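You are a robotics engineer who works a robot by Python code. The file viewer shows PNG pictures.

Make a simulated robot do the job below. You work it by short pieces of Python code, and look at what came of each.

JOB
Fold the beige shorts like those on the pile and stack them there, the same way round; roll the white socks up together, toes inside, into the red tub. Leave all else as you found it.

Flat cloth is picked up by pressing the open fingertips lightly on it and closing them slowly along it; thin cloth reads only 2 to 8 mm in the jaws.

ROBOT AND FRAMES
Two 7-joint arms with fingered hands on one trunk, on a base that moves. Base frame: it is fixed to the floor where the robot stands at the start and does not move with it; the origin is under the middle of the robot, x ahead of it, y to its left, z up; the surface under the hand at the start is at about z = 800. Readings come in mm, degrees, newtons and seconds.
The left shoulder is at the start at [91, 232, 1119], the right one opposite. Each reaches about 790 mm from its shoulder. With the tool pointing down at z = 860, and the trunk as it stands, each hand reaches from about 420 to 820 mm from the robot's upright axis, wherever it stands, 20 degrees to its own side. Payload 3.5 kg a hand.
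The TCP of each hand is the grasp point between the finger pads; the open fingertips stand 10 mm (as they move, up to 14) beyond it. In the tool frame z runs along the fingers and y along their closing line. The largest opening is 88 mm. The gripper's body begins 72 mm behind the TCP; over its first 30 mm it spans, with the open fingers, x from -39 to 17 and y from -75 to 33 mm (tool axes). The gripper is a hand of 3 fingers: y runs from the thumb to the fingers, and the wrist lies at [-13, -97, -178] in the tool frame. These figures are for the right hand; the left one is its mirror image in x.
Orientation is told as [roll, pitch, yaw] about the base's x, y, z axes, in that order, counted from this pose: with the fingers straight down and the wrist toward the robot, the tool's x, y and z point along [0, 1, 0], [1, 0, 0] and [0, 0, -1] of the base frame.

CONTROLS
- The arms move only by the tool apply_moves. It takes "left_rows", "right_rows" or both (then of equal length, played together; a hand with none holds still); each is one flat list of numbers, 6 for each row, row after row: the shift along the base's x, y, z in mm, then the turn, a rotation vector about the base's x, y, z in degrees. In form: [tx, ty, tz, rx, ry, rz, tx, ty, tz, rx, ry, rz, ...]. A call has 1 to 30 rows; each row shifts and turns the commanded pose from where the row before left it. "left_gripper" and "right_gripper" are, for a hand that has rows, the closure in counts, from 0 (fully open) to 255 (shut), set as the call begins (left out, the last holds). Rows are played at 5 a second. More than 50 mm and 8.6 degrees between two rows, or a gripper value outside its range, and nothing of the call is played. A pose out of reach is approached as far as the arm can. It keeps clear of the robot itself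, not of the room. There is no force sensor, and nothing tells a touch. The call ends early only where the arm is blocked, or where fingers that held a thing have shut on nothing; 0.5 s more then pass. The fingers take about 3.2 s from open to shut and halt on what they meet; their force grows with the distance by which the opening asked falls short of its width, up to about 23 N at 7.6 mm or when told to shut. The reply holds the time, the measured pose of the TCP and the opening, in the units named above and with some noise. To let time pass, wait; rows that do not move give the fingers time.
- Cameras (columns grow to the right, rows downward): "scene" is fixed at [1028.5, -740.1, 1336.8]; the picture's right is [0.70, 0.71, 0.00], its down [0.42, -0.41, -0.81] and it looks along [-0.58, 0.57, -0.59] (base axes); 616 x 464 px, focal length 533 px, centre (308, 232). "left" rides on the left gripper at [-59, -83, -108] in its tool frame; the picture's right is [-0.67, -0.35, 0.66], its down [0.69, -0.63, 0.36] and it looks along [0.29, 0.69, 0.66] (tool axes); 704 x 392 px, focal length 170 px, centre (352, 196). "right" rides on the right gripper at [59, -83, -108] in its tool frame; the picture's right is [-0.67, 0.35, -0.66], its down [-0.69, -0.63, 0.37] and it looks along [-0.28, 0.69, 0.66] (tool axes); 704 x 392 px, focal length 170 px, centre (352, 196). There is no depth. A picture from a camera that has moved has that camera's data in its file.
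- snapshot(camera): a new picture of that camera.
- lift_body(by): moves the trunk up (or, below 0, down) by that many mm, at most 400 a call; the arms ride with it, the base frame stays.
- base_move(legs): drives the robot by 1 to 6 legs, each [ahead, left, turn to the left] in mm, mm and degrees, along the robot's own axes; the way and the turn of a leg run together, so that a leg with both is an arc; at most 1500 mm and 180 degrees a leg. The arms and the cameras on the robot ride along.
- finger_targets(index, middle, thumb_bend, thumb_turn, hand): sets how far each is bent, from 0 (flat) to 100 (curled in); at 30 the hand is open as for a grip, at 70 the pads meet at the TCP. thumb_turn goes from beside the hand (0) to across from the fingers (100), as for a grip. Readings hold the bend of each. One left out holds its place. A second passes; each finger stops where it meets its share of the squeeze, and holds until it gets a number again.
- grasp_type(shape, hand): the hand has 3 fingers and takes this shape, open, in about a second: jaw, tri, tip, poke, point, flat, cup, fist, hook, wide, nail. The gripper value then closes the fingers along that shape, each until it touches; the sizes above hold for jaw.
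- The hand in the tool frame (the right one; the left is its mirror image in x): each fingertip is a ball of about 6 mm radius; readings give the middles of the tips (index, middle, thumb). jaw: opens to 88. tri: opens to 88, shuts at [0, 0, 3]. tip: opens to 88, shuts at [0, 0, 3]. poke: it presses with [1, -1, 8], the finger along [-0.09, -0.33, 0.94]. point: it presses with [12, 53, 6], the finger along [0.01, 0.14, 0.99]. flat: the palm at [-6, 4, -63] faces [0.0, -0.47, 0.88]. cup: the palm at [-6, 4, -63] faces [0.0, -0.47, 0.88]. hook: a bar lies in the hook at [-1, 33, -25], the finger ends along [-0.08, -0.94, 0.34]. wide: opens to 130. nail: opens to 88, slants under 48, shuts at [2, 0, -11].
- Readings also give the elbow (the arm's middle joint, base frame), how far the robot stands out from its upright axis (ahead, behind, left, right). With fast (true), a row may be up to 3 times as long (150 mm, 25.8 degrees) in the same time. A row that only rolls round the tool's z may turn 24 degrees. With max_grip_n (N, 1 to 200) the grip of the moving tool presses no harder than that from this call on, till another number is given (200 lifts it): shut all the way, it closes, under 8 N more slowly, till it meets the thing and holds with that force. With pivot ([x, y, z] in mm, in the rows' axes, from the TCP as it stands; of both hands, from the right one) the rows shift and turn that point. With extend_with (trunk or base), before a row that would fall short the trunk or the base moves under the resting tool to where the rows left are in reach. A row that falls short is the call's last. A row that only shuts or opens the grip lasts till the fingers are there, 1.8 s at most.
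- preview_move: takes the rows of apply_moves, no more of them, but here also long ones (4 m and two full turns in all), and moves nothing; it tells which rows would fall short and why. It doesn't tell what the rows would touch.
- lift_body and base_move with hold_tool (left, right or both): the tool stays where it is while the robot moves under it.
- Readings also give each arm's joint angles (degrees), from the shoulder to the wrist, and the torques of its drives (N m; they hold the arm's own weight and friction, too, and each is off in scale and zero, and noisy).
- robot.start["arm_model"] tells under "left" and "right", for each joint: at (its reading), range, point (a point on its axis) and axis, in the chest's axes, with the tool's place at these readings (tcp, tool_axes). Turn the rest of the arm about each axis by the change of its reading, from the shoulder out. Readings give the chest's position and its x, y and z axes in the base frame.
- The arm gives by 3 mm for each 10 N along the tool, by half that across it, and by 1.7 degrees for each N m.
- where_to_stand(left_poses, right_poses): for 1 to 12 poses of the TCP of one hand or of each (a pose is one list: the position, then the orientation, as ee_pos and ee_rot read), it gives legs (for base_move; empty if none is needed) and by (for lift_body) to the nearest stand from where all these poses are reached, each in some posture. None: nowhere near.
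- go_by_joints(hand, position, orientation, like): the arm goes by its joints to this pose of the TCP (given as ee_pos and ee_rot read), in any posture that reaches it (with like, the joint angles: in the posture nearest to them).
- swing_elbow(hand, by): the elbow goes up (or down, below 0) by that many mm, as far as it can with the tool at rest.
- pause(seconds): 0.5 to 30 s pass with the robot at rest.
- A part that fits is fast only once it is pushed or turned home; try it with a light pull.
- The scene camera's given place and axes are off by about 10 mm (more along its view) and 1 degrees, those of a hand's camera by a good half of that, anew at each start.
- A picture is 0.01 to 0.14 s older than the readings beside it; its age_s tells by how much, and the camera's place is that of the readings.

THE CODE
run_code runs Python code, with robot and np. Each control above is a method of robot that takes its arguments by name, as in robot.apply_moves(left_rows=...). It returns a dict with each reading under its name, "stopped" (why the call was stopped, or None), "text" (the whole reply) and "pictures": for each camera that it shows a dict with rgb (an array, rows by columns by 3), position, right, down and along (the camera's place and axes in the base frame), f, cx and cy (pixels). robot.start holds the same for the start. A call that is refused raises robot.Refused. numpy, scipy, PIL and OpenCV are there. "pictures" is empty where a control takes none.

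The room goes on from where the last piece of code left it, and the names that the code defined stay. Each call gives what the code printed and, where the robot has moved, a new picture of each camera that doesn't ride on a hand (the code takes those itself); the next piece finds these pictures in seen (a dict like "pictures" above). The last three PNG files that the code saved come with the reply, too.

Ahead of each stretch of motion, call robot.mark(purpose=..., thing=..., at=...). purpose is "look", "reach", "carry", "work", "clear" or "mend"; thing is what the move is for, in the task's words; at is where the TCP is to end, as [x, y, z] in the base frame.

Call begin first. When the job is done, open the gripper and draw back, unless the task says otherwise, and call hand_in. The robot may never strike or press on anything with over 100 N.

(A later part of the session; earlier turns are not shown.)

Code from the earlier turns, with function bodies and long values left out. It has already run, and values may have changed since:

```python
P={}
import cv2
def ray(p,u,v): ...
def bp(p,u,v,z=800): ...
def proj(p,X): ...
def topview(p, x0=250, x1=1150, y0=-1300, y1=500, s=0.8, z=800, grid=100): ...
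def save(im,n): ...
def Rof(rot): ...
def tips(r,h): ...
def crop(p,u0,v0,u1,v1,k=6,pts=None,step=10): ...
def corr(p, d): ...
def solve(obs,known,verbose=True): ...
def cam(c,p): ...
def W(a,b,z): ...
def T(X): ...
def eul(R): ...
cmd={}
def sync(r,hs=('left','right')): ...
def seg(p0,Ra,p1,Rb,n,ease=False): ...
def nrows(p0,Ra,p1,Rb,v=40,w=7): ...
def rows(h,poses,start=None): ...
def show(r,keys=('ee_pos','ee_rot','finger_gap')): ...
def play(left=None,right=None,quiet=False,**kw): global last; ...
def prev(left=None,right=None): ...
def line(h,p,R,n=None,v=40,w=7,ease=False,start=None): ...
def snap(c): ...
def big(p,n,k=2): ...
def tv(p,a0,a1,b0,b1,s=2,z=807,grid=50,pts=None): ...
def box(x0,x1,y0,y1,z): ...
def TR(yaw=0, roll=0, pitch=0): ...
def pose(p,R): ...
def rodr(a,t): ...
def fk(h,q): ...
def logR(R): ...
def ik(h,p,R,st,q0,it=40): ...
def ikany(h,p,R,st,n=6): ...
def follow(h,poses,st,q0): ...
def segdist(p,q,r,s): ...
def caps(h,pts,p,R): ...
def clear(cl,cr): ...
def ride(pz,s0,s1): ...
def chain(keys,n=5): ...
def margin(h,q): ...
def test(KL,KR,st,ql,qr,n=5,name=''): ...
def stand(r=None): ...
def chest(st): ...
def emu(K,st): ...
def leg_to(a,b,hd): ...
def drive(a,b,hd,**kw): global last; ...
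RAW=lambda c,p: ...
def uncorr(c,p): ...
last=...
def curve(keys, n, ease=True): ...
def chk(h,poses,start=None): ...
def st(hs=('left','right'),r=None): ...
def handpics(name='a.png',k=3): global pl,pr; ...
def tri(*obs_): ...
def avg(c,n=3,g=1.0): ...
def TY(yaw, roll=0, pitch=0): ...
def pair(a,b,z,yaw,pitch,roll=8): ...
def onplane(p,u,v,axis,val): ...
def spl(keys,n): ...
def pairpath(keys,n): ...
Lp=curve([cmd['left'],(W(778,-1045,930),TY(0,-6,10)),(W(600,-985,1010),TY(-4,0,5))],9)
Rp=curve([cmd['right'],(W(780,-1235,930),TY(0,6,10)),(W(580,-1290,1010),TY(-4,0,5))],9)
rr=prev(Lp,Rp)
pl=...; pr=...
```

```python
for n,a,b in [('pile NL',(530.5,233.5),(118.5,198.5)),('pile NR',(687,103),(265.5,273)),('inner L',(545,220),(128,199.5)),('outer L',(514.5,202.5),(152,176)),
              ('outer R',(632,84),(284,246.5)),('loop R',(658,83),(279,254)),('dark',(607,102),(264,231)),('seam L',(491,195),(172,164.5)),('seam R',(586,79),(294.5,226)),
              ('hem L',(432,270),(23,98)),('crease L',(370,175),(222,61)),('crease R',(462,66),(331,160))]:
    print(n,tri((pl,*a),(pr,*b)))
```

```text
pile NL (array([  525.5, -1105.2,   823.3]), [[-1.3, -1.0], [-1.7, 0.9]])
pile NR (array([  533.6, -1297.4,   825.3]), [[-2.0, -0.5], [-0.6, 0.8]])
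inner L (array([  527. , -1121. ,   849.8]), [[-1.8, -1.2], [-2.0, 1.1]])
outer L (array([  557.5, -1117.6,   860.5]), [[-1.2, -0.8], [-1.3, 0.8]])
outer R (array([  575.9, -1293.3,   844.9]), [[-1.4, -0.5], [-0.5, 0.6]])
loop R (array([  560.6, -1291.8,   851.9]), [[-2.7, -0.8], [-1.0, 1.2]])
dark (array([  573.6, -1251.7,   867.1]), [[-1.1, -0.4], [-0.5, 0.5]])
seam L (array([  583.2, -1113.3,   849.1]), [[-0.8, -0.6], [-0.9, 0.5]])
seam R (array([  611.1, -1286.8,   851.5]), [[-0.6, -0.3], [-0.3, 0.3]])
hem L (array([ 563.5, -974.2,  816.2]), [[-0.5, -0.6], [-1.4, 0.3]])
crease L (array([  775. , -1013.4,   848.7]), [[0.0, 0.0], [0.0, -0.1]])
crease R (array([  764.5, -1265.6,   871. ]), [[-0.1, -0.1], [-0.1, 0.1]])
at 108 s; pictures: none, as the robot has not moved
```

```python
robot.mark(purpose='reach',thing='waistband of the beige shorts on the pile, to draw it level with those below',at=[float(x) for x in W(597,-1277,852)])
Lp=curve([cmd['left'],(W(635,-1010,930),TR(0)),(W(638,-1017,850),TR(0))],16)
Rp=curve([cmd['right'],(W(595,-1310,950),TR(55,15)),(W(597,-1292,868),TR(90,30))],16)
print(chk('left',Lp),chk('right',Rp))
rr=prev(Lp+[(W(638,-1017,830),TR(0))]*2,Rp+[(W(597,-1272,842),TR(90,30)),(W(555,-1272,850),TR(90,30))])
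if 'every row is in reach' in rr['text']:
    r=play(Lp,Rp,left_gripper=95,right_gripper=110); st(); pl=avg('left',g=1.3); pr=avg('right',g=1.3); big(pl,'a.png'); big(pr,'b.png')
```

```text
(16, np.float64(13.1), np.float64(0.7)) (16, np.float64(11.3), np.float64(8.0))
every row is in reach
left fingertips at the last pose, as now bent (base frame): [[774.0, -942.0, 827.0], [773.0, -928.0, 827.0], [717.0, -943.0, 827.0]]
right fingertips at the last pose, as now bent (base frame): [[683.0, -1178.0, 862.0], [697.0, -1176.0, 862.0], [694.0, -1227.0, 834.0]]
t 112.4 stopped None base [210.7, -1075.7, 1.8]
  left [[745.9, -939.9, 850.6], [0.1, 0.2, 6.0], 55.0] T [  638.3 -1016.1   850.6] err [0.2 0.9 0.6] elbow [548.0, -671.0, 1079.0]
  right [[734.7, -1218.5, 867.7], [0.2, -30.1, 96.0], 48.5] T [  596.6 -1291.8   867.7] err [-0.5  0.2 -0.3] elbow [493.0, -1392.0, 876.0]
left tips [[671.4, -1021.4, 847.8], [671.4, -1006.4, 847.3], [604.3, -1016.0, 847.2]] bend [45.0, 45.0, 45.0, 99.0] gap 55.0 tq [13.36, 4.45, 4.51, -1.77, -0.18, -0.03, 0.1]
right tips [[592.3, -1263.1, 880.1], [606.2, -1264.5, 879.7], [596.7, -1317.6, 850.4]] bend [48.0, 48.0, 48.0, 100.0] gap 48.5 tq [11.7, 3.73, 1.87, 4.85, 0.54, 0.56, 0.0]
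at 112 s; pictures: scene, a.png, b.png
```

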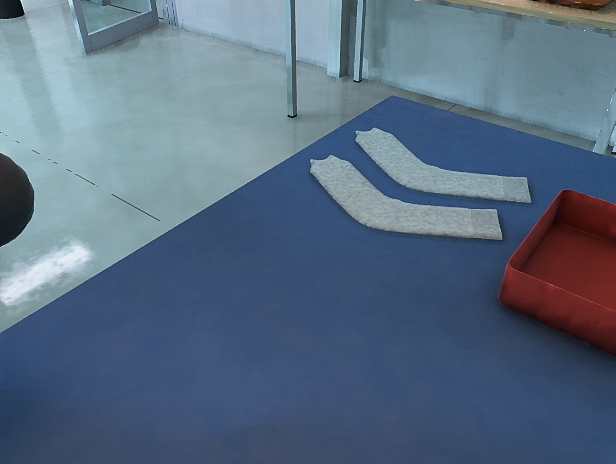

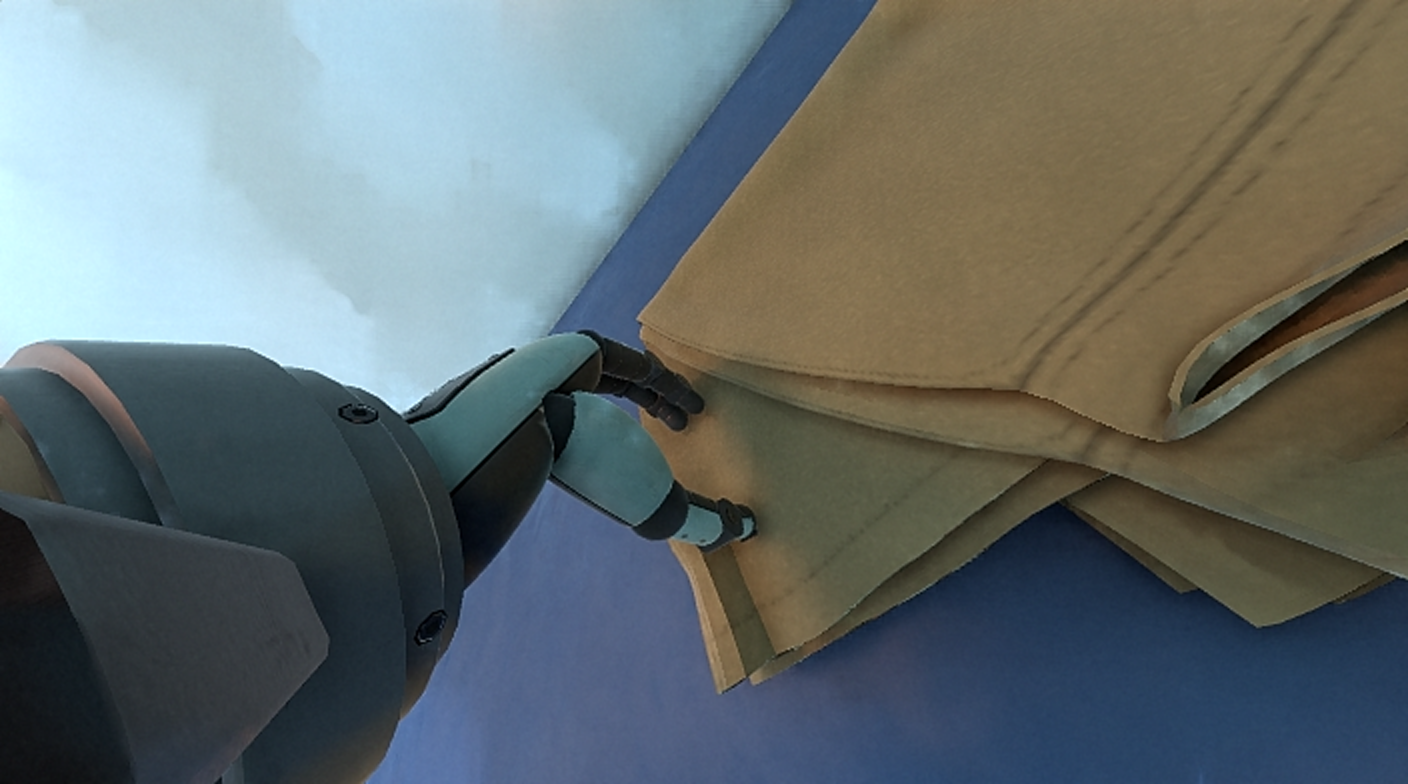

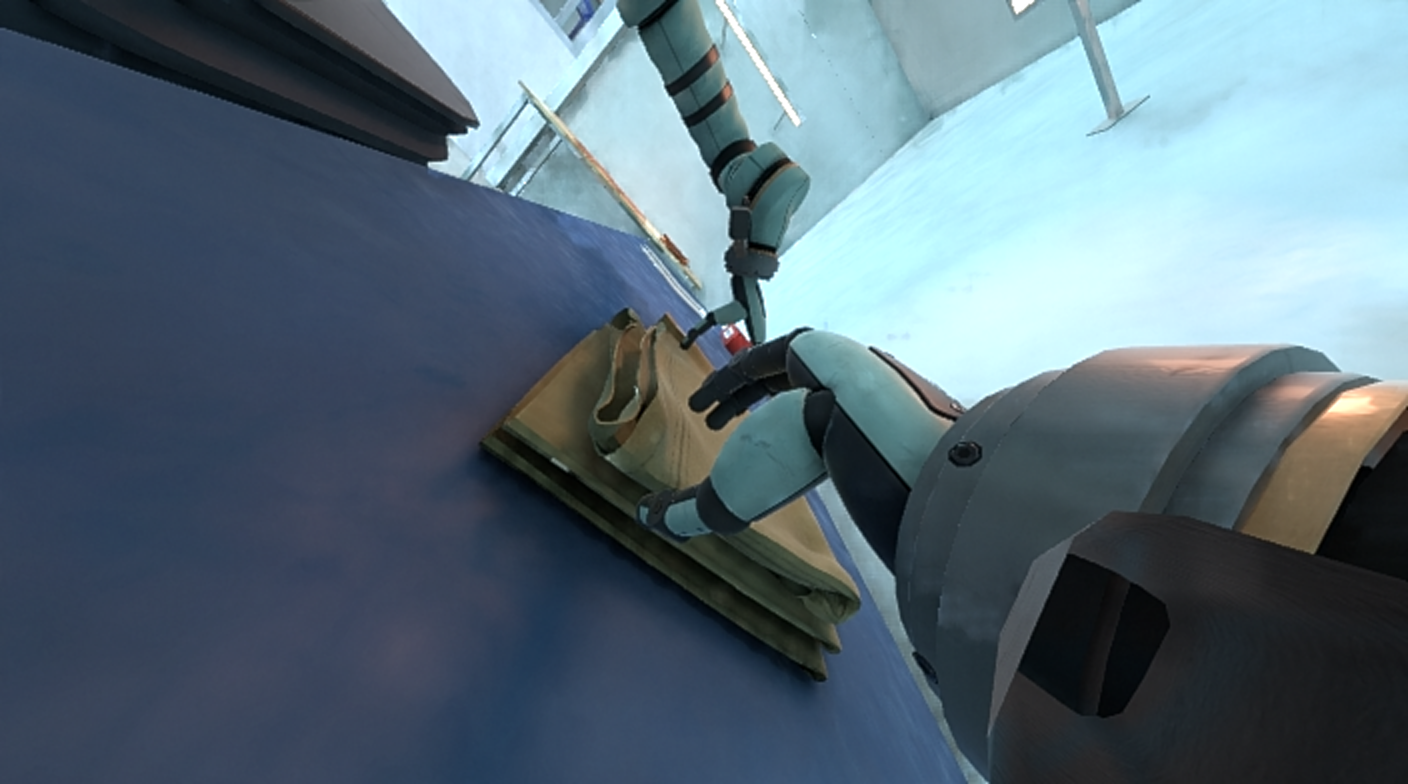

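```python
robot.mark(purpose='work',thing='draw the waistband of the beige shorts level with those on the pile',at=[float(x) for x in W(555,-1272,846)])
r=play(line('left',W(638,-1018,834),TR(0),n=4,ease=True),curve([cmd['right'],(W(594,-1288,853),TR(90,30)),(W(594,-1276,851.5),TR(90,30))],4)); st()
pl=avg('left',g=1.3); pr=avg('right',g=1.5); save(crop(pr,230,140,440,350,5),'b.png')
```

```text
t 114.4 stopped None base [210.7, -1075.7, 1.8]
  left [[745.8, -940.8, 844.4], [0.1, -0.4, 6.5], 54.7] T [  638.1 -1017.    844.4] err [-0.1  1.  10.4] elbow [549.0, -674.0, 1073.0]
  right [[730.4, -1202.9, 851.6], [0.1, -30.0, 96.1], 48.5] T [  594.  -1275.8   851.6] err [-0.   0.2  0.1] elbow [489.0, -1374.0, 866.0]
left tips [[671.3, -1022.0, 841.9], [671.1, -1007.0, 841.4], [602.8, -1015.9, 842.2]] bend [45.0, 45.0, 45.0, 100.0] gap 54.7 tq [4.19, 0.64, -2.35, -2.18, 1.77, 1.22, 0.12]
right tips [[589.7, -1247.1, 864.0], [603.6, -1248.5, 863.5], [594.2, -1301.6, 834.4]] bend [48.0, 48.0, 48.0, 100.0] gap 48.5 tq [12.12, 3.95, 1.47, 5.0, 0.56, 0.52, 0.03]
at 114 s; pictures: scene, b.png
```

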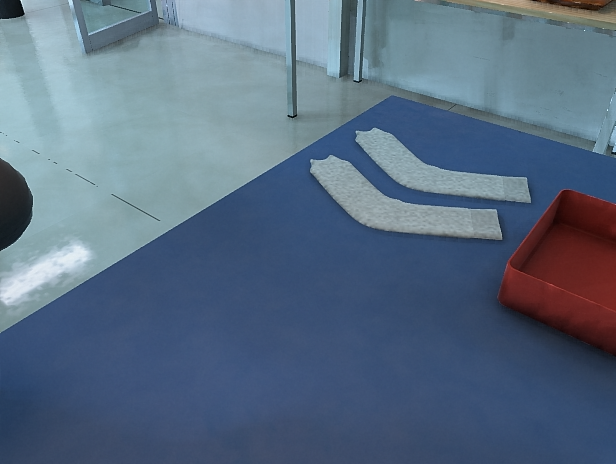

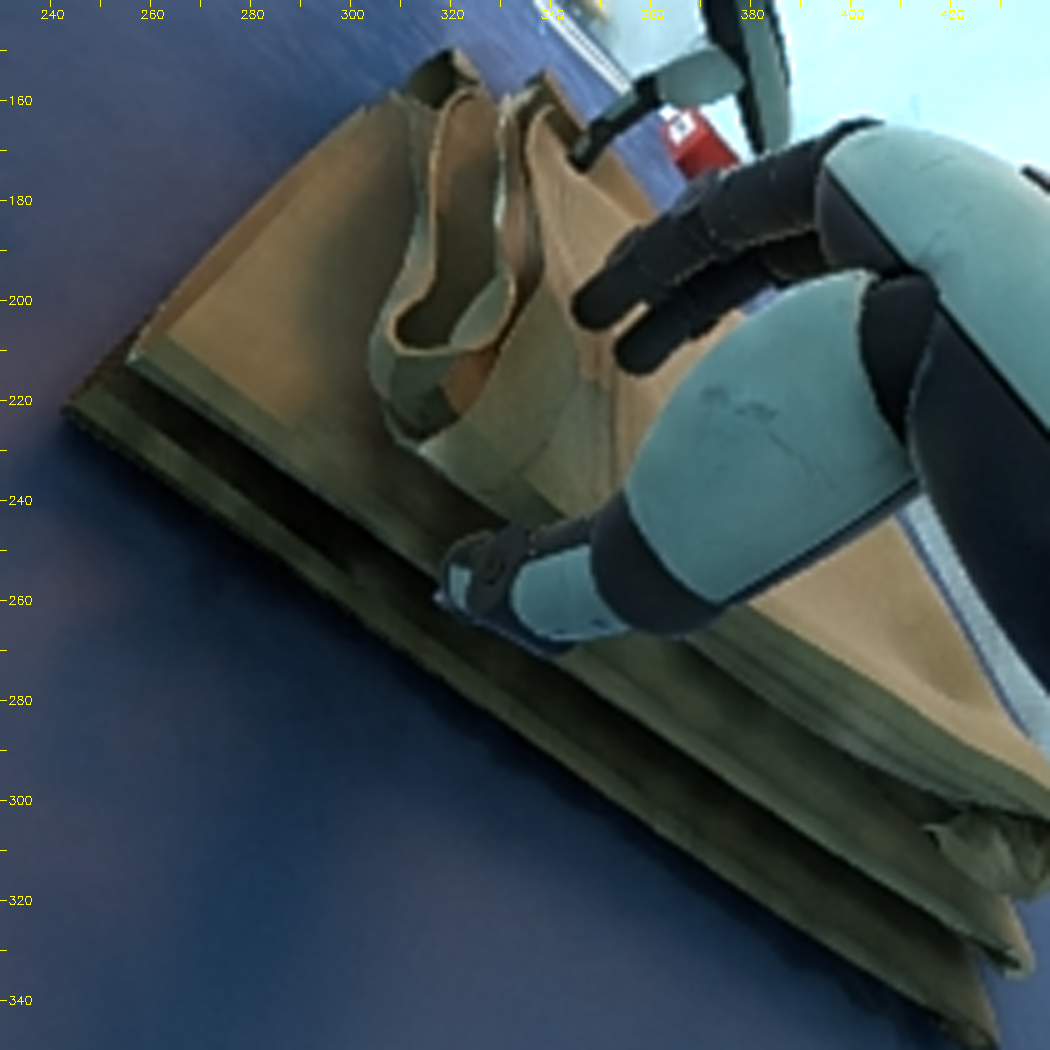

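```python
r=play(line('left',W(638,-1018,842),TR(0),n=2),line('right',W(594,-1268,853.5),TR(90,30),n=2)); st()
Rp=line('right',W(594,-1275,845),TR(90,30),n=8)
r=play(right=Rp+[Rp[-1]]*2,right_gripper=255); st(['right'])
pr=avg('right',g=1.5); save(crop(pr,230,140,440,350,5),'b.png')
```

```text
t 116.1 stopped None base [210.7, -1075.8, 1.8]
  left [[746.2, -941.3, 845.2], [0.0, -0.3, 6.5], 42.0] T [  638.4 -1017.5   845.2] err [0.3 0.5 3.2] elbow [549.0, -674.0, 1078.0]
  right [[729.6, -1195.4, 853.7], [0.1, -30.0, 96.0], 48.7] T [  594.  -1268.2   853.7] err [ 0.  -0.2  0.2] elbow [488.0, -1371.0, 864.0]
left tips [[666.9, -1022.6, 842.3], [664.9, -1007.8, 842.6], [612.6, -1019.1, 843.6]] bend [50.0, 50.0, 52.0, 100.0] gap 42.0 tq [10.66, 3.1, 2.5, -1.63, 0.6, 0.27, 0.03]
right tips [[589.8, -1239.6, 866.1], [603.7, -1241.0, 865.6], [594.2, -1294.1, 836.5]] bend [48.0, 48.0, 48.0, 100.0] gap 48.7 tq [11.52, 3.13, 1.24, 4.79, 0.61, 0.53, 0.02]
t 118.7 stopped None base [210.7, -1075.7, 1.8]
  left [[744.9, -941.1, 842.8], [0.1, 0.0, 6.5], 40.3] T [  637.1 -1017.2   842.8] err [-1.   0.7  0.8] elbow [549.0, -674.0, 1077.0]
  right [[730.3, -1203.5, 847.8], [0.1, -29.9, 96.0], 0.0] T [  593.8 -1276.4   847.8] err [-0.  -1.4  2.8] elbow [486.0, -1375.0, 864.0]
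right tips [[588.1, -1271.7, 846.3], [604.1, -1270.2, 846.5], [593.5, -1287.0, 836.7]] bend [67.0, 70.0, 70.0, 100.0] gap 0.0 tq [8.24, 1.82, -0.83, 3.12, -0.43, -0.29, -0.1]
at 119 s; pictures: scene, b.png
```

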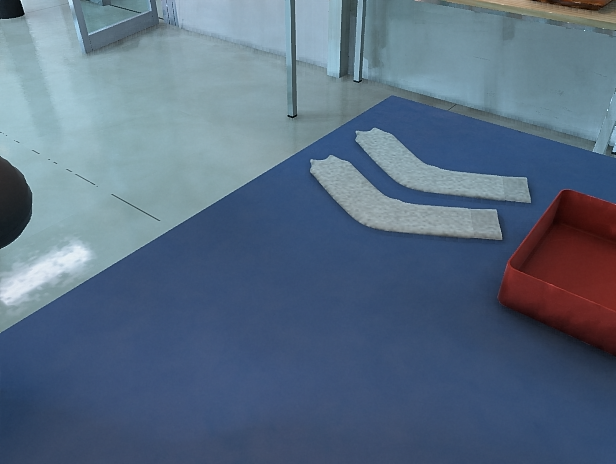

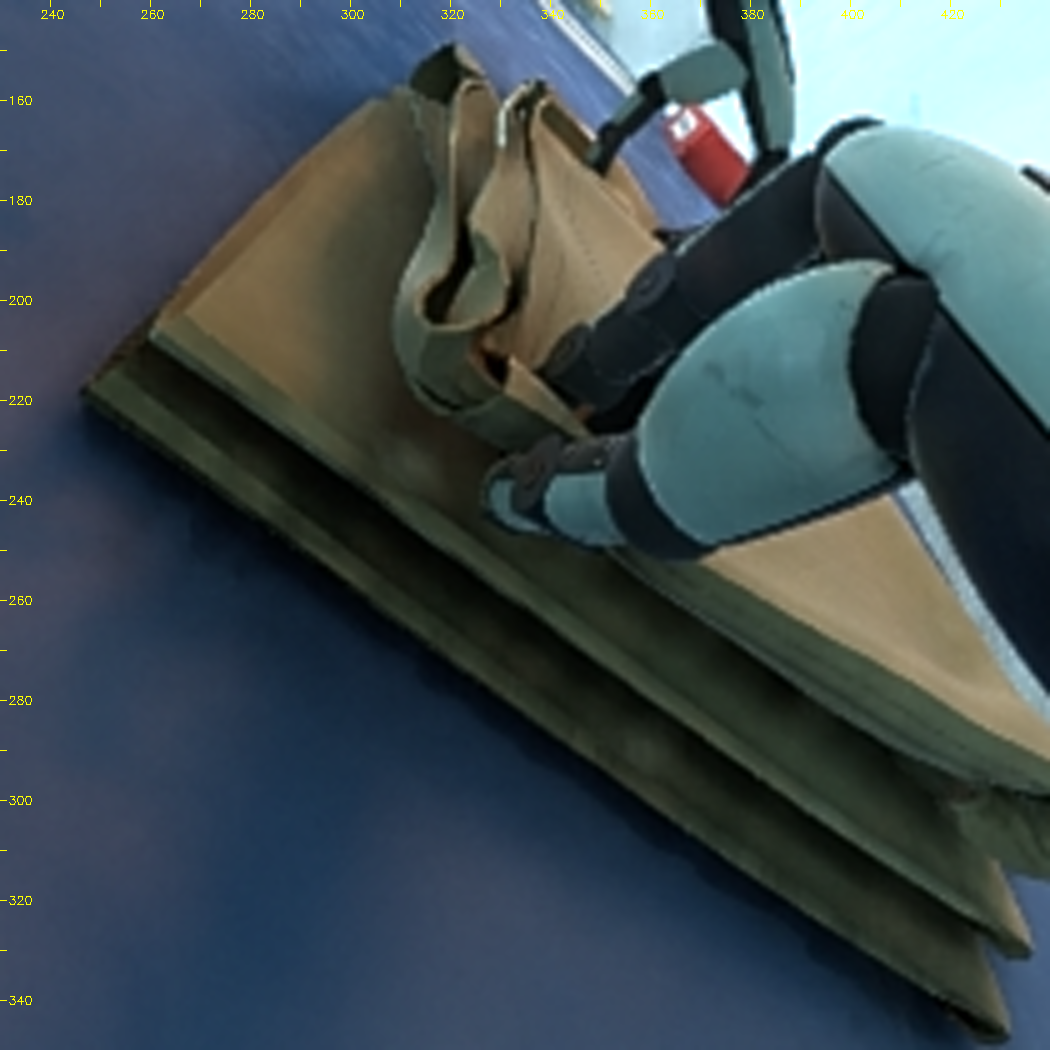

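```python
Lp=line('left',W(638,-1018,840.5),TR(0),n=2); Lp+= [Lp[-1]]*5
Rp=curve([cmd['right'],(W(590,-1277,862),TR(90,28)),(W(553,-1277,855),TR(90,26))],7)
r=play(Lp,Rp); st()
pl=avg('left',g=1.3); pr=avg('right',g=1.5); big(pl,'a.png'); save(crop(pr,230,140,440,350,5),'b.png')
```

```text
t 120.6 stopped stopped in row 7 (right hand): the arm was blocked; the commanded pose is now the measured one base [210.5, -1075.6, 1.8]
  left [[745.0, -940.8, 845.9], [-0.1, -0.3, 6.4], 40.1] T [  637.3 -1016.9   845.9] err [-0.9  1.   5.4] elbow [549.0, -674.0, 1078.0]
  right [[704.5, -1206.1, 859.2], [-0.3, -26.7, 96.3], 0.0] T [  567.9 -1276.1   859.2] err [14.7  2.5  4.2] elbow [472.0, -1388.0, 857.0]
time_s: 120.6
left_ee_pos: [745.0, -940.8, 845.9]
left_ee_rot: [-0.1, -0.3, 6.4]
left_finger_gap: 40.1
left_shape: jaw
left_bend: [51.0, 53.0, 51.0, 100.0]
left_fingertips: [[-5.2, 27.4, 2.4], [9.3, 24.0, 2.9], [-0.3, -26.2, 2.4]]
left_joint angles: [82.6, 53.4, -77.8, 113.4, 70.2, -92.9, 117.9]
left_joint torques: [12.35, 3.95, 3.26, -2.26, 0.2, -0.07, 0.04]
left_elbow: [549.0, -674.0, 1078.0]
right_ee_pos: [704.5, -1206.1, 859.2]
right_ee_rot: [-0.3, -26.7, 96.3]
right_finger_gap: 0.0
right_shape: jaw
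right_bend: [70.0, 70.0, 68.0, 100.0]
right_fingertips: [[5.2, 2.3, 2.6], [-8.6, 3.9, 4.0], [-1.4, -11.6, 3.3]]
right_joint angles: [38.1, 19.5, 8.3, 92.2, 131.1, -129.5, -16.5]
right_joint torques: [11.48, 4.09, 1.68, 4.79, 0.65, 0.46, 0.03]
right_elbow: [472.0, -1388.0, 857.0]
left joints allow a turn about the tool's z of: [180.0, -40.0]
right joints allow a turn about the tool's z of: [130.0, -60.0]
trunk travel left (down, up): [-183.0, 271.0]
robot x, y, heading: [210.5, -1075.6, 1.8]
stands out: [590.0, 260.0, 460.0, 380.0]
chest position: [246.0, -1074.9, 1103.0]
chest axes: [[0.98, 0.0338, -0.196], [-0.0346, 0.9994, -0.0009], [0.1959, 0.0077, 0.9806]]
stopped in row 7 (right hand): the arm was blocked; the commanded pose is now the measured one
left tips [[664.7, -1022.0, 843.7], [661.3, -1007.5, 843.1], [611.1, -1017.2, 843.4]] bend [51.0, 53.0, 51.0, 100.0] gap 40.1 tq [12.35, 3.95, 3.26, -2.26, 0.2, -0.07, 0.04]
right tips [[562.7, -1272.9, 857.9], [576.5, -1270.9, 857.4], [569.3, -1285.0, 851.0]] bend [70.0, 70.0, 68.0, 100.0] gap 0.0 tq [11.48, 4.09, 1.68, 4.79, 0.65, 0.46, 0.03]
at 121 s; pictures: scene, a.png, b.png
```

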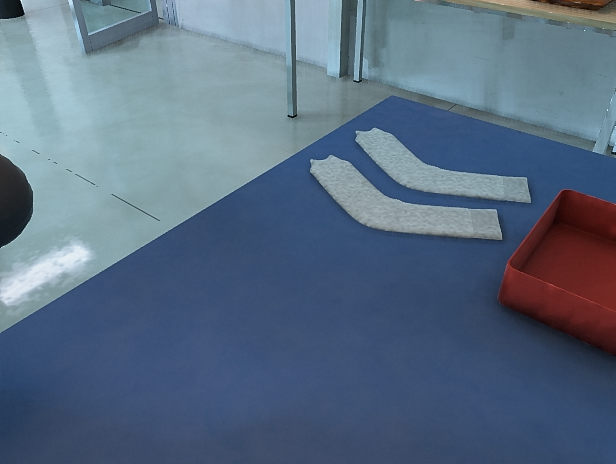

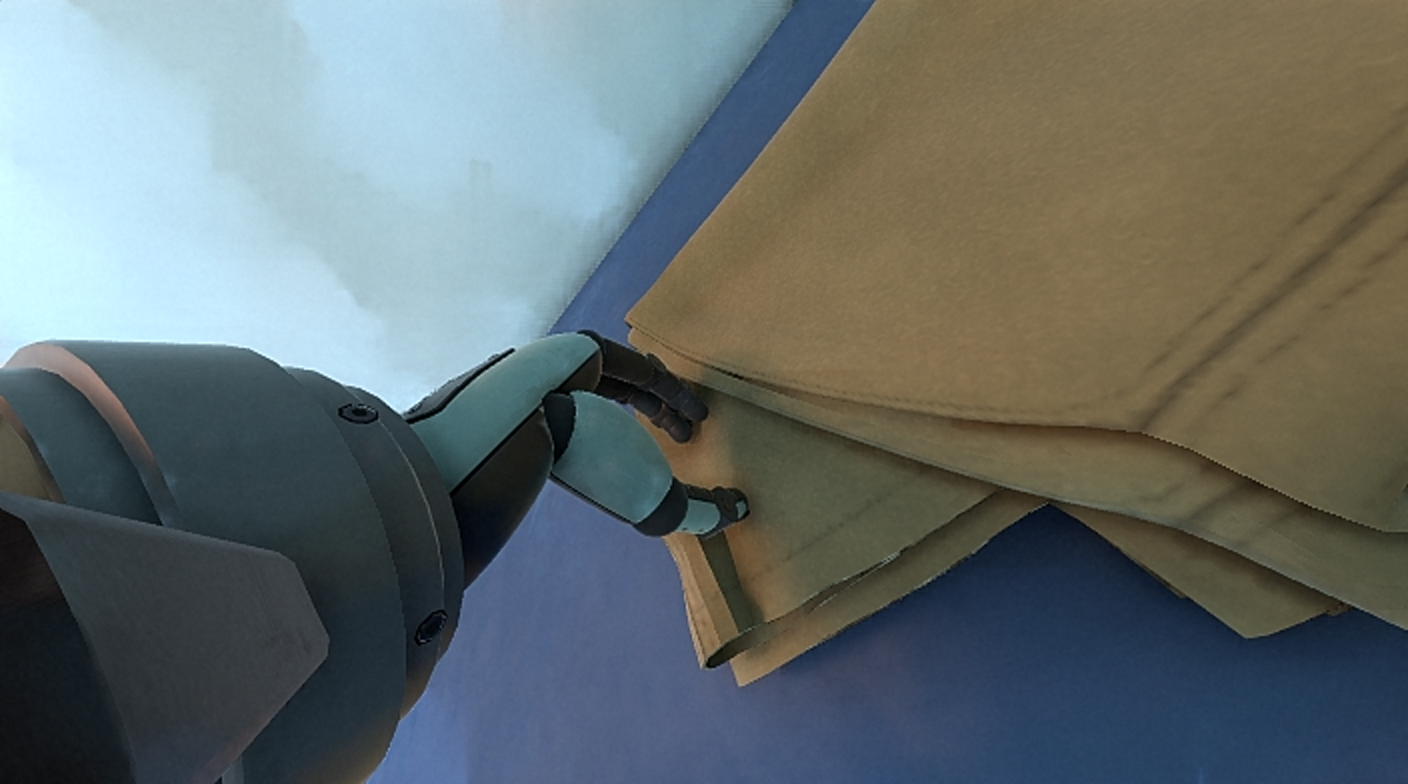

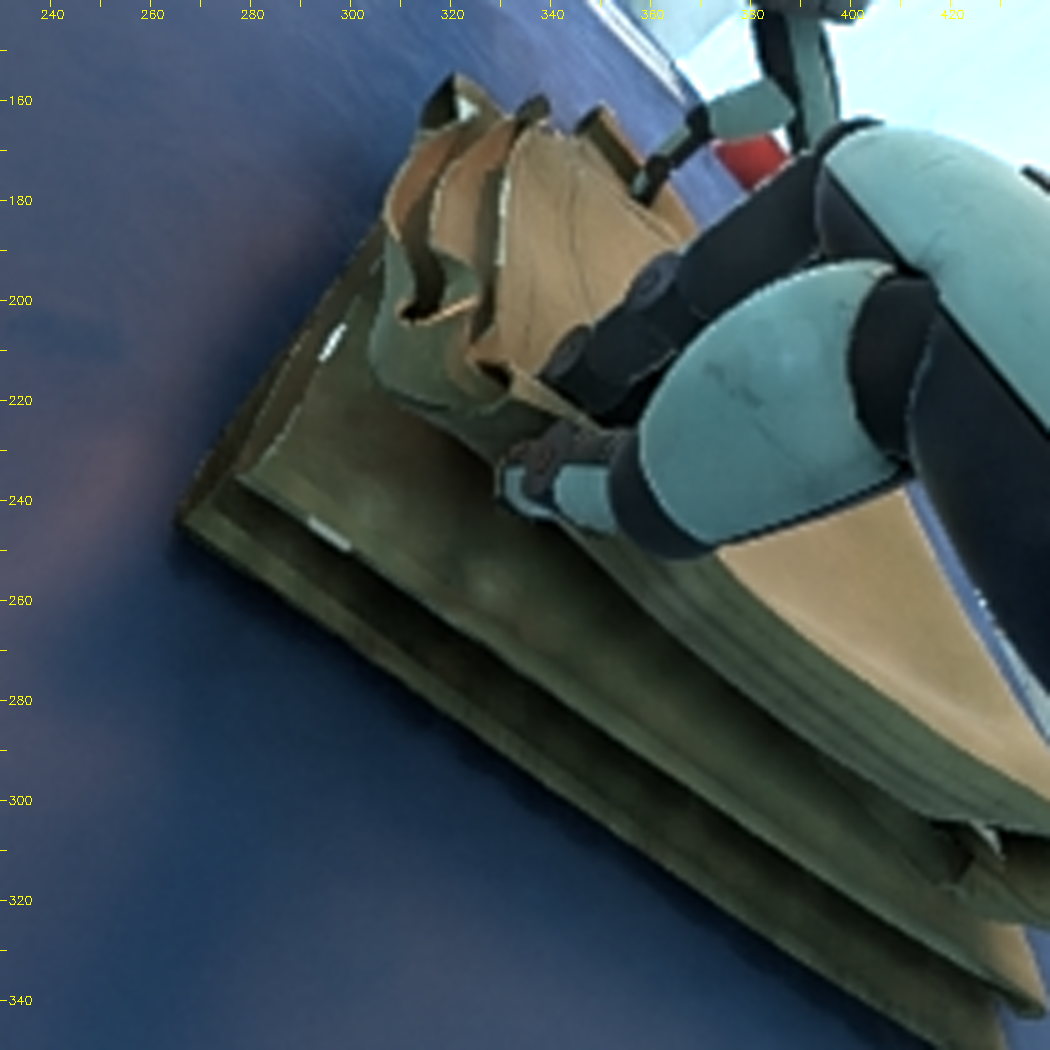

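```python
sync(last)
robot.mark(purpose='clear',thing='let go of the beige shorts on the pile',at=[float(x) for x in W(580,-1290,1010)])
r=play(right=line('right',W(568,-1286,861),TR(90,25),n=6),right_gripper=130); st(['right'])
Lp=curve([cmd['left'],(W(637,-1017,940),TR(0)),(W(600,-985,1010),TY(-4,0,5))],15)
Rp=curve([cmd['right'],(W(570,-1315,930),TR(85,20)),(W(580,-1290,1010),TY(-4,0,5))],15)
print(chk('right',Rp)); rr=prev(Lp,Rp)
if 'every row is in reach' in rr['text']:
    r=play(Lp,Rp,left_gripper=110); pl=avg('left',g=1.3); pr=avg('right',g=1.3); big(pl,'a.png'); big(pr,'b.png')
    save(np.hstack([tv(p,450,870,-1340,-940,2,z=845,grid=20) for p in (pl,pr)]),'c.png')
```

```text
t 122.2 stopped None base [210.7, -1075.7, 1.8]
  left [[746.4, -941.1, 845.8], [0.0, -0.3, 6.5], 39.4] T [  638.6 -1017.3   845.8] err [ 1.4 -0.3 -0.1] elbow [549.0, -673.0, 1079.0]
  right [[706.1, -1216.6, 860.5], [-0.1, -25.3, 96.2], 43.4] T [  568.3 -1286.7   860.5] err [ 0.4 -0.7 -0.5] elbow [473.0, -1397.0, 862.0]
right tips [[563.9, -1259.7, 868.8], [577.3, -1260.2, 871.0], [567.5, -1310.8, 845.6]] bend [50.0, 50.0, 50.0, 100.0] gap 43.4 tq [10.74, 4.16, 2.08, 4.33, 0.56, 0.51, -0.03]
(15, np.float64(12.5), np.float64(10.5))
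every row is in reach
left fingertips at the last pose, as now bent (base frame): [[731.0, -917.0, 1003.0], [728.0, -903.0, 1004.0], [679.0, -914.0, 1009.0]]
right fingertips at the last pose, as now bent (base frame): [[746.0, -1213.0, 1003.0], [747.0, -1227.0, 1004.0], [691.0, -1221.0, 1009.0]]
Traceback (most recent call last):
  File "code59", line 9, in <module>
    r=play(Lp,Rp,left_gripper=110); pl=avg('left',g=1.3); pr=avg('right',g=1.3); big(pl,'a.png'); big(pr,'b.png')
  File "code6", line 33, in play
    r=robot.apply_moves(**a,**kw); last=r
Refused: row 9 steps farther than a row can; nothing moved
at 122 s; pictures: scene
```

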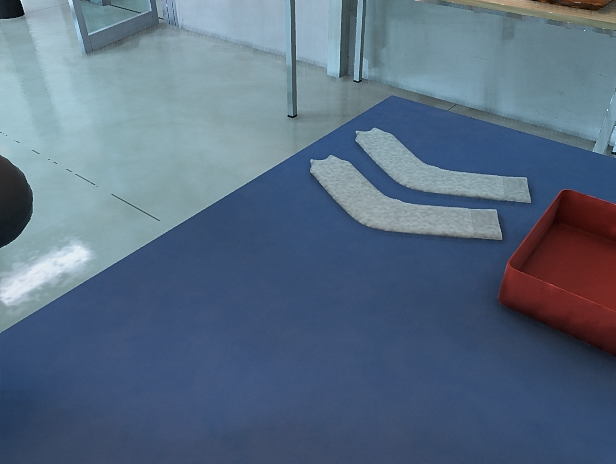

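```python
Lp=curve([cmd['left'],(W(637,-1017,940),TR(0)),(W(600,-985,1010),TY(-4,0,5))],17)
Rp=curve([cmd['right'],(W(570,-1315,950),TR(65,17)),(W(580,-1290,1010),TY(-4,0,5))],17)
print(chk('right',Rp)); rr=prev(Lp,Rp)
if 'every row is in reach' in rr['text']:
    r=play(Lp,Rp,left_gripper=110); pl=avg('left',g=1.3); pr=avg('right',g=1.3); big(pl,'a.png'); big(pr,'b.png')
    save(np.hstack([tv(p,450,870,-1340,-940,2,z=845,grid=20) for p in (pl,pr)]),'c.png')
```

```text
(17, np.float64(11.3), np.float64(8.0))
every row is in reach
left fingertips at the last pose, as now bent (base frame): [[731.0, -917.0, 1003.0], [728.0, -903.0, 1004.0], [678.0, -915.0, 1009.0]]
right fingertips at the last pose, as now bent (base frame): [[746.0, -1213.0, 1004.0], [747.0, -1227.0, 1005.0], [691.0, -1221.0, 1009.0]]
t 126.1 stopped None base [210.7, -1075.7, 1.8]
  left [[705.7, -912.9, 1008.7], [0.1, 4.8, 2.2], 48.0] T [ 601.3 -984.8 1008.7] err [ 1.2  0.3 -1.3] elbow [513.0, -637.0, 1182.0]
  right [[719.1, -1219.9, 1009.3], [0.0, 5.2, 2.1], 43.4] T [  580.9 -1291.4  1009.3] err [ 1.  -1.3 -0.7] elbow [560.0, -1479.0, 1065.0]
at 126 s; pictures: scene, a.png, b.png, c.png
```

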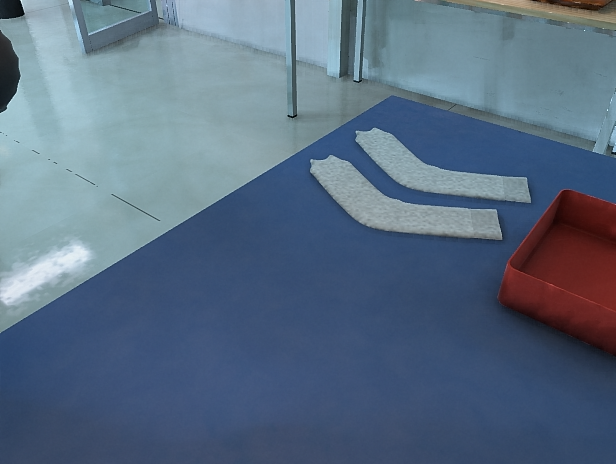

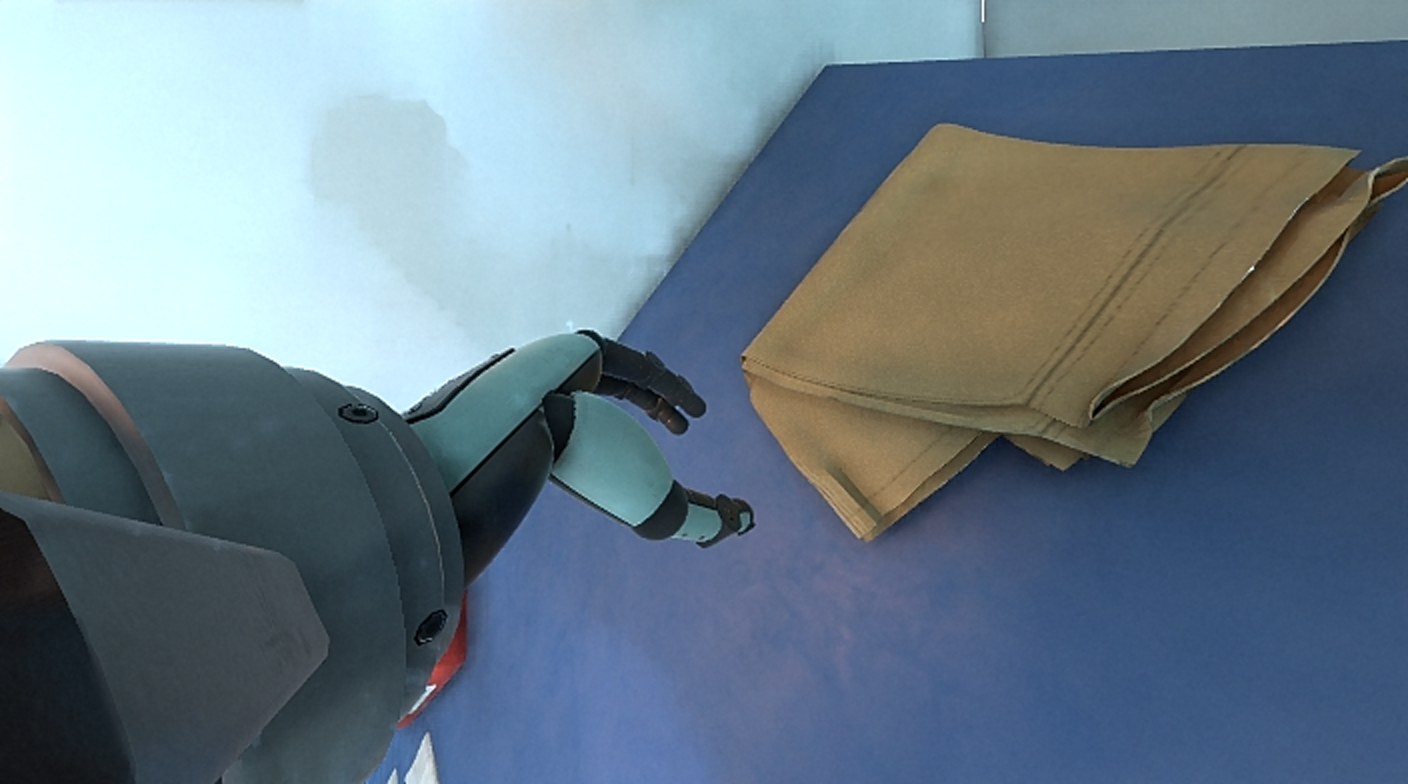

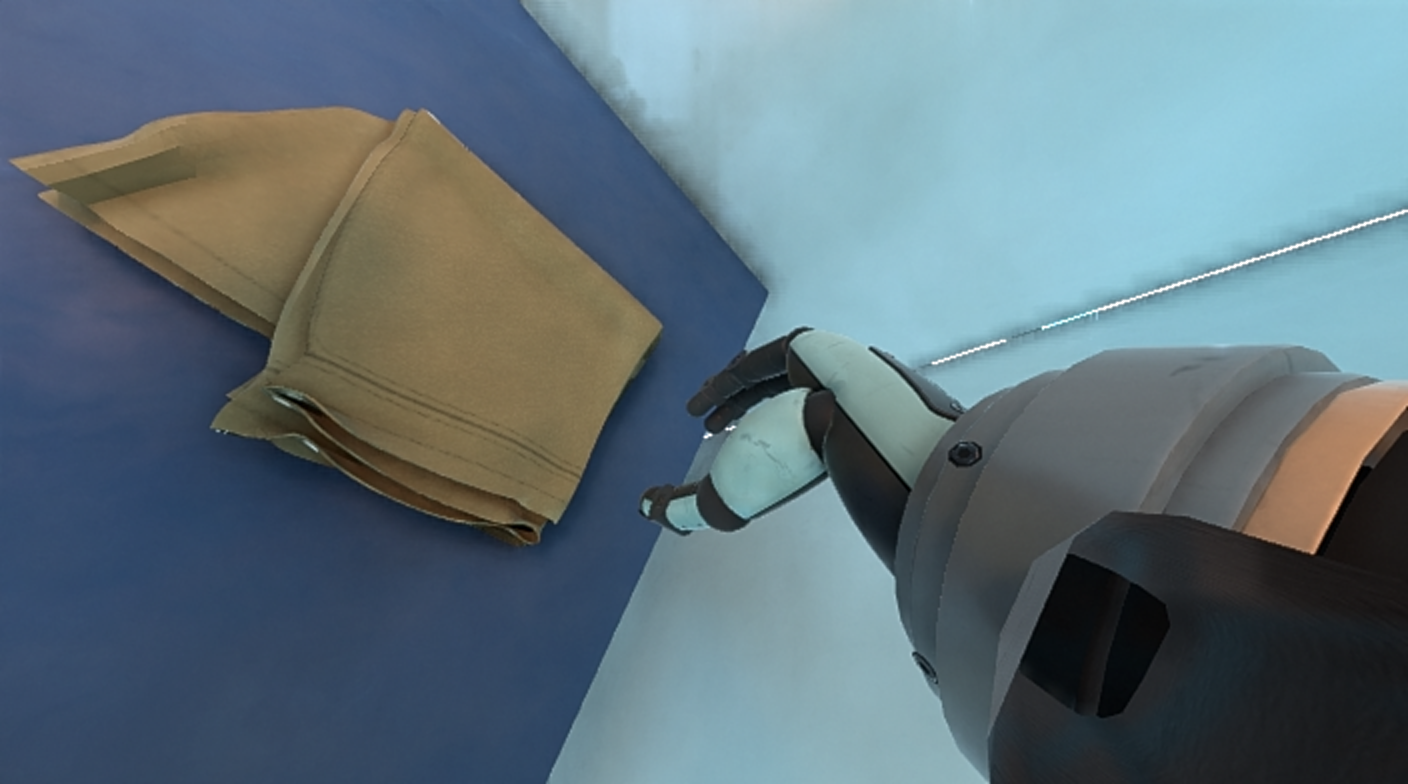

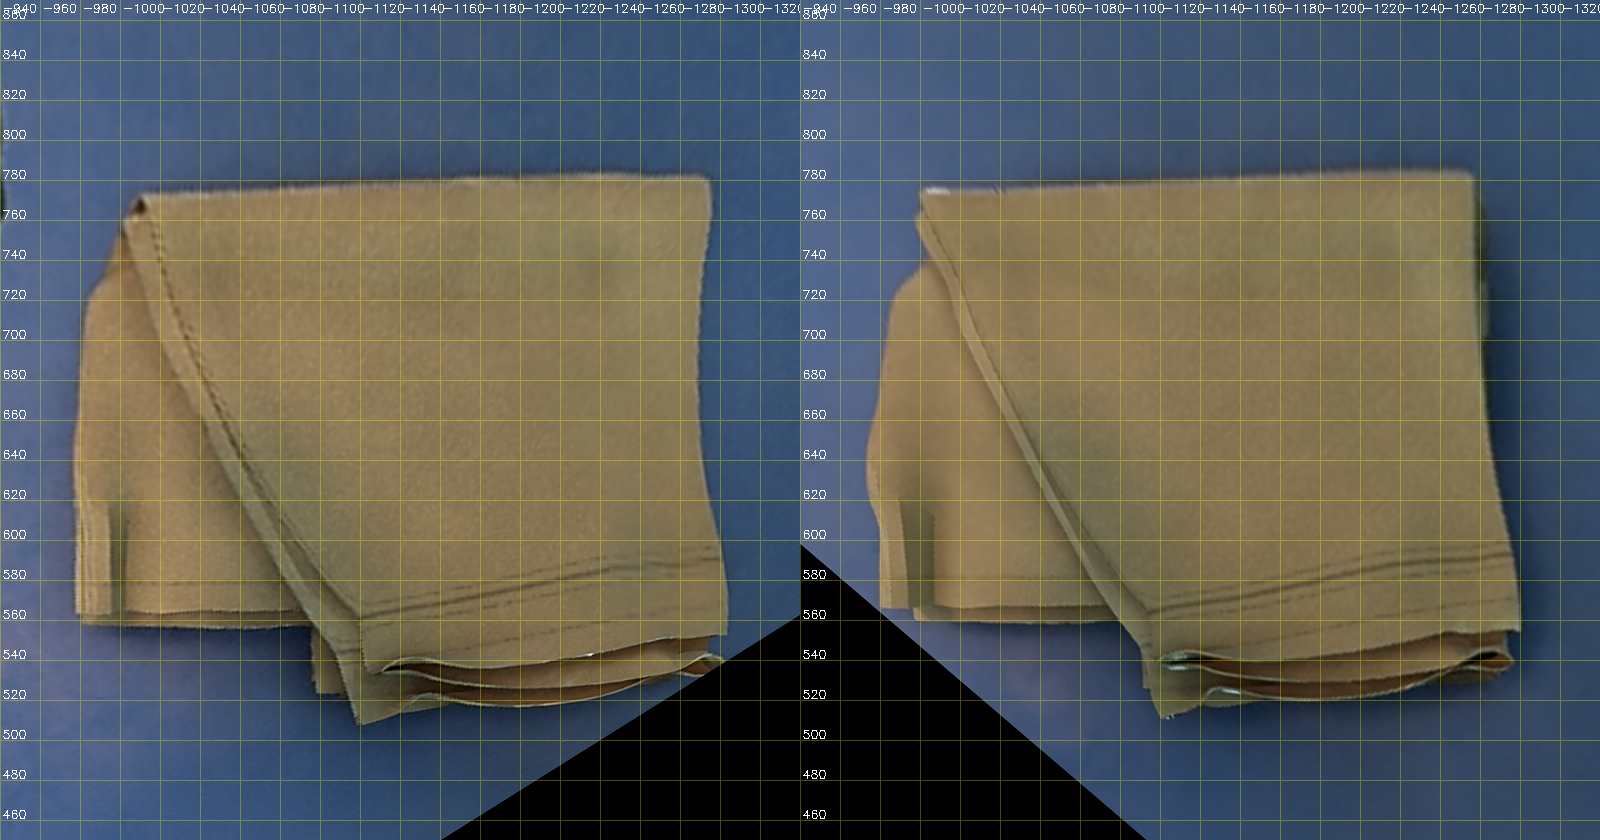

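```python
Sx=avg('scene',g=1.2)
save(tv(Sx,300,900,-320,180,2,z=805,grid=50),'a.png')
def sockmask(p,z=805,box=(330,820,-300,170),s=2):
    im=tv(p,*box,s,z=z,grid=0).astype(int); m=((im[...,0]>0.72*im[...,2])&(im[...,1]>0.8*im[...,0])&(im.sum(2)>200)).astype('uint8')
    return cv2.morphologyEx(m,cv2.MORPH_OPEN,np.ones((5,5),'uint8'))
m=sockmask(Sx); n,lab,stt,cen=cv2.connectedComponentsWithStats(m)
socks=[]
for i in range(1,n):
    if stt[i,4]>50000:
        rr_,cc=np.nonzero(lab==i); pts=np.c_[820-rr_/2,170-cc/2]; socks.append(pts); print(i,stt[i,4]/4,pts.mean(0))
        for a in range(370,790,30):
            s_=pts[np.abs(pts[:,0]-a)<1]
            if len(s_): print('   a',a,s_[:,1].min(),s_[:,1].max())
for n_,uv,z in [('A cuff R',(502.2,239.8),805),('A cuff L',(496.5,209),805),('B cuff R',(531,203),805),('B cuff L',(526.8,177),805),('A toe R',(310.7,159),805),('A toe L',(330.5,154.7),805),('B toe R',(355.5,131),805),('B toe L',(375,128),805),('tubA',(509,264),872),('tubB',(564,190.5),872)]: print(n_,T(bp(Sx,*uv,z)))
L0=cam('left',P['left'])
for uv in [(368,94),(323,155),(405.5,101.5),(344.5,181)]: print('tub rim',T(bp(L0,*uv,872)))
```

```text
2 35978.25 [ 572.18 -141.78]
   a 370 -115.5 -106.5
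   a 400 -149.5 -69.0
   a 430 -166.0 -69.0
   a 460 -181.5 -84.0
   a 490 -197.0 -99.5
   a 520 -210.5 -115.0
   a 550 -223.5 -128.0
   a 580 -227.5 -126.5
   a 610 -220.0 -120.0
   a 640 -203.5 -104.0
   a 670 -186.5 -86.0
   a 700 -170.5 -69.0
   a 730 -151.5 -48.5
   a 760 -132.0 -98.5
3 35490.0 [569.02   7.17]
   a 370 47.0 57.0
   a 400 11.5 92.0
   a 430 -9.5 89.5
   a 460 -28.0 72.5
   a 490 -45.5 54.5
   a 520 -62.5 36.5
   a 550 -75.0 20.0
   a 580 -78.0 21.0
   a 610 -68.5 25.5
   a 640 -55.0 39.5
   a 670 -40.5 54.0
   a 700 -26.5 69.0
   a 730 -10.5 89.5
   a 760 5.5 35.0
A cuff R [ 771.86 -124.12  805.  ]
A cuff L [729.58 -45.48 805.  ]
B cuff R [770.41  10.44 805.  ]
B cuff L [732.26  93.68 805.  ]
A toe R [ 363.21 -106.45  805.  ]
A toe L [384.16 -67.36 805.  ]
B toe R [363.85  53.38 805.  ]
B toe L [389.77  92.48 805.  ]
tubA [ 821.9 -261.3  872. ]
tubB [821.73 -30.01 872.  ]
tub rim [1002.79 -260.89  872.  ]
tub rim [999.61 -21.42 872.  ]
tub rim [ 825.7  -264.94  872.  ]
tub rim [815.07 -23.03 872.  ]
at 126 s; pictures: a.png
```

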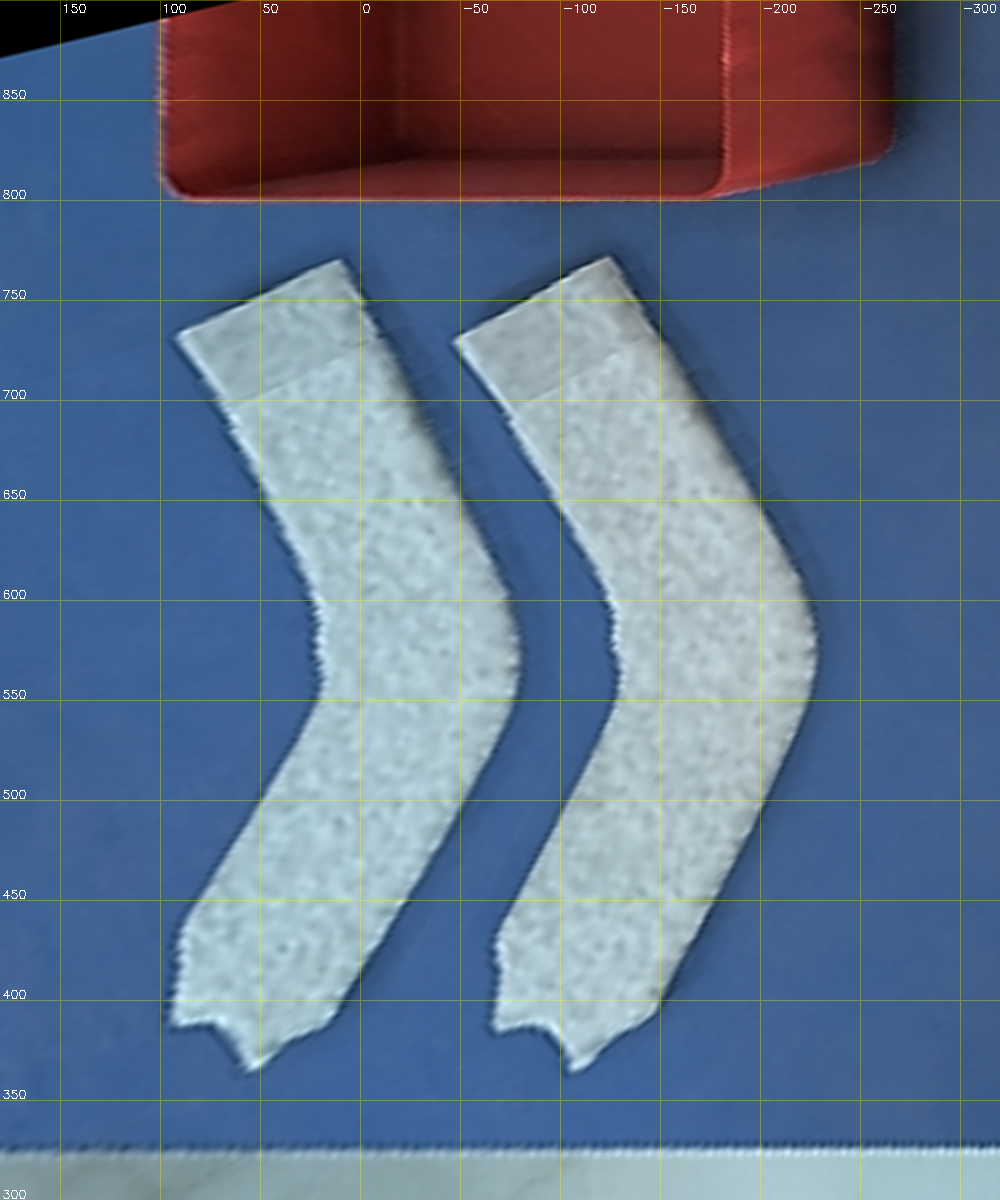

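```python
def reachrange(h,st_,a,b,z,yaw,q0,roll=0):
    out=[]
    q,e,pts=ik(h,W(a,b,z),TY(yaw,roll,0),st_,q0,80)
    if e>1: return 'no'
    for sg in (-1,1):
        qq=q; ok=0; el=pts[3]
        for p in range(5,100 if sg>0 else 40,5):
            qq,e,pp=ik(h,W(a,b,z),TY(yaw,roll,sg*p),st_,qq)
            if e>1: break
            ok=sg*p; el=pp[3]
        out.append((ok,int(el[2]),int(qq[3])))
    return out
for st_ in [(30,-70,0,0),(60,-70,0,0),(30,-70,10,0),(0,-120,0,0),(60,-140,0,0)]:
    print(st_)
    print('  stack',[round(ik('left',W(*p),TY(y),st_,last['left_joint angles'],80)[1]) for p,y in [((401,59,812),-31),((420,-100,820),-27)]],[round(ik('right',W(*p),TY(y),st_,[70,30,-30,60,70,-70,40],80)[1]) for p,y in [((737,45,812),26),((720,-100,820),29)]])
    for h in ('left','right'):
        print('  ',h,[reachrange(h,st_,a,b,835,y,last[h+'_joint angles']) for a,b,y in [(430,-115,-27),(520,-160,-27),(580,-175,0),(680,-125,29)]])
print(last['left_joint angles'],last['right_joint angles'])
```

```text
(30, -70, 0, 0)
  stack [0, 0] [27, 0]
   left [[(-35, 979, 129), (75, 1036, 21)], [(-35, 974, 110), (50, 1068, 13)], [(-35, 1033, 86), (35, 1068, 15)], [(-35, 1038, 40), (5, 1067, 11)]]
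   right ['no', [(-35, 893, 113), (85, 996, 31)], [(-35, 890, 116), (60, 1037, 15)], [(-35, 869, 89), (25, 1038, 14)]]
(60, -70, 0, 0)
  stack [23, 0] [6, 0]
   left [[(-35, 983, 132), (75, 1057, 45)], [(-35, 979, 114), (55, 1062, 16)], [(-35, 1037, 91), (40, 1062, 11)], [(-35, 1047, 53), (25, 1074, 19)]]
   right ['no', [(0, 996, 120), (85, 981, 51)], [(-35, 893, 122), (70, 1036, 13)], [(-35, 858, 96), (35, 1057, 13)]]
(30, -70, 10, 0)
  stack [0, 0] [0, 0]
   left [[(-35, 971, 122), (65, 1058, 17)], [(-35, 967, 100), (35, 1067, 13)], [(-35, 1033, 74), (20, 1068, 16)], 'no']
   right ['no', [(0, 1000, 124), (85, 982, 57)], [(-35, 897, 125), (70, 1020, 11)], [(-35, 854, 99), (35, 1021, 10)]]
(0, -120, 0, 0)
  stack [0, 0] [68, 6]
   left [[(-35, 968, 131), (75, 1040, 28)], [(-35, 961, 111), (50, 1067, 13)], [(-35, 1022, 90), (35, 1068, 15)], [(-35, 1039, 46), (5, 1066, 11)]]
   right [[(-10, 1256, 106), (95, 962, 50)], [(-35, 928, 101), (75, 1014, 8)], [(-35, 902, 106), (45, 1027, 11)], [(-35, 892, 76), (10, 1023, 10)]]
(60, -140, 0, 0)
  stack [27, 0] [37, 0]
   left [[(-10, 1020, 141), (75, 1074, 65)], [(-35, 967, 124), (65, 1061, 8)], [(-35, 1023, 105), (55, 1060, 15)], [(-35, 1053, 73), (35, 1066, 9)]]
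   right [[(0, 1282, 113), (95, 985, 72)], [(-5, 1272, 107), (90, 987, 35)], [(-35, 909, 115), (60, 1020, 11)], [(-35, 871, 91), (25, 1032, 7)]]
[99.6, 68.6, -68.6, 121.7, 104.6, -101.0, 108.6] [73.3, 54.7, -33.3, 120.3, 111.9, -135.9, 115.7]
at 126 s; pictures: none, as the robot has not moved
```

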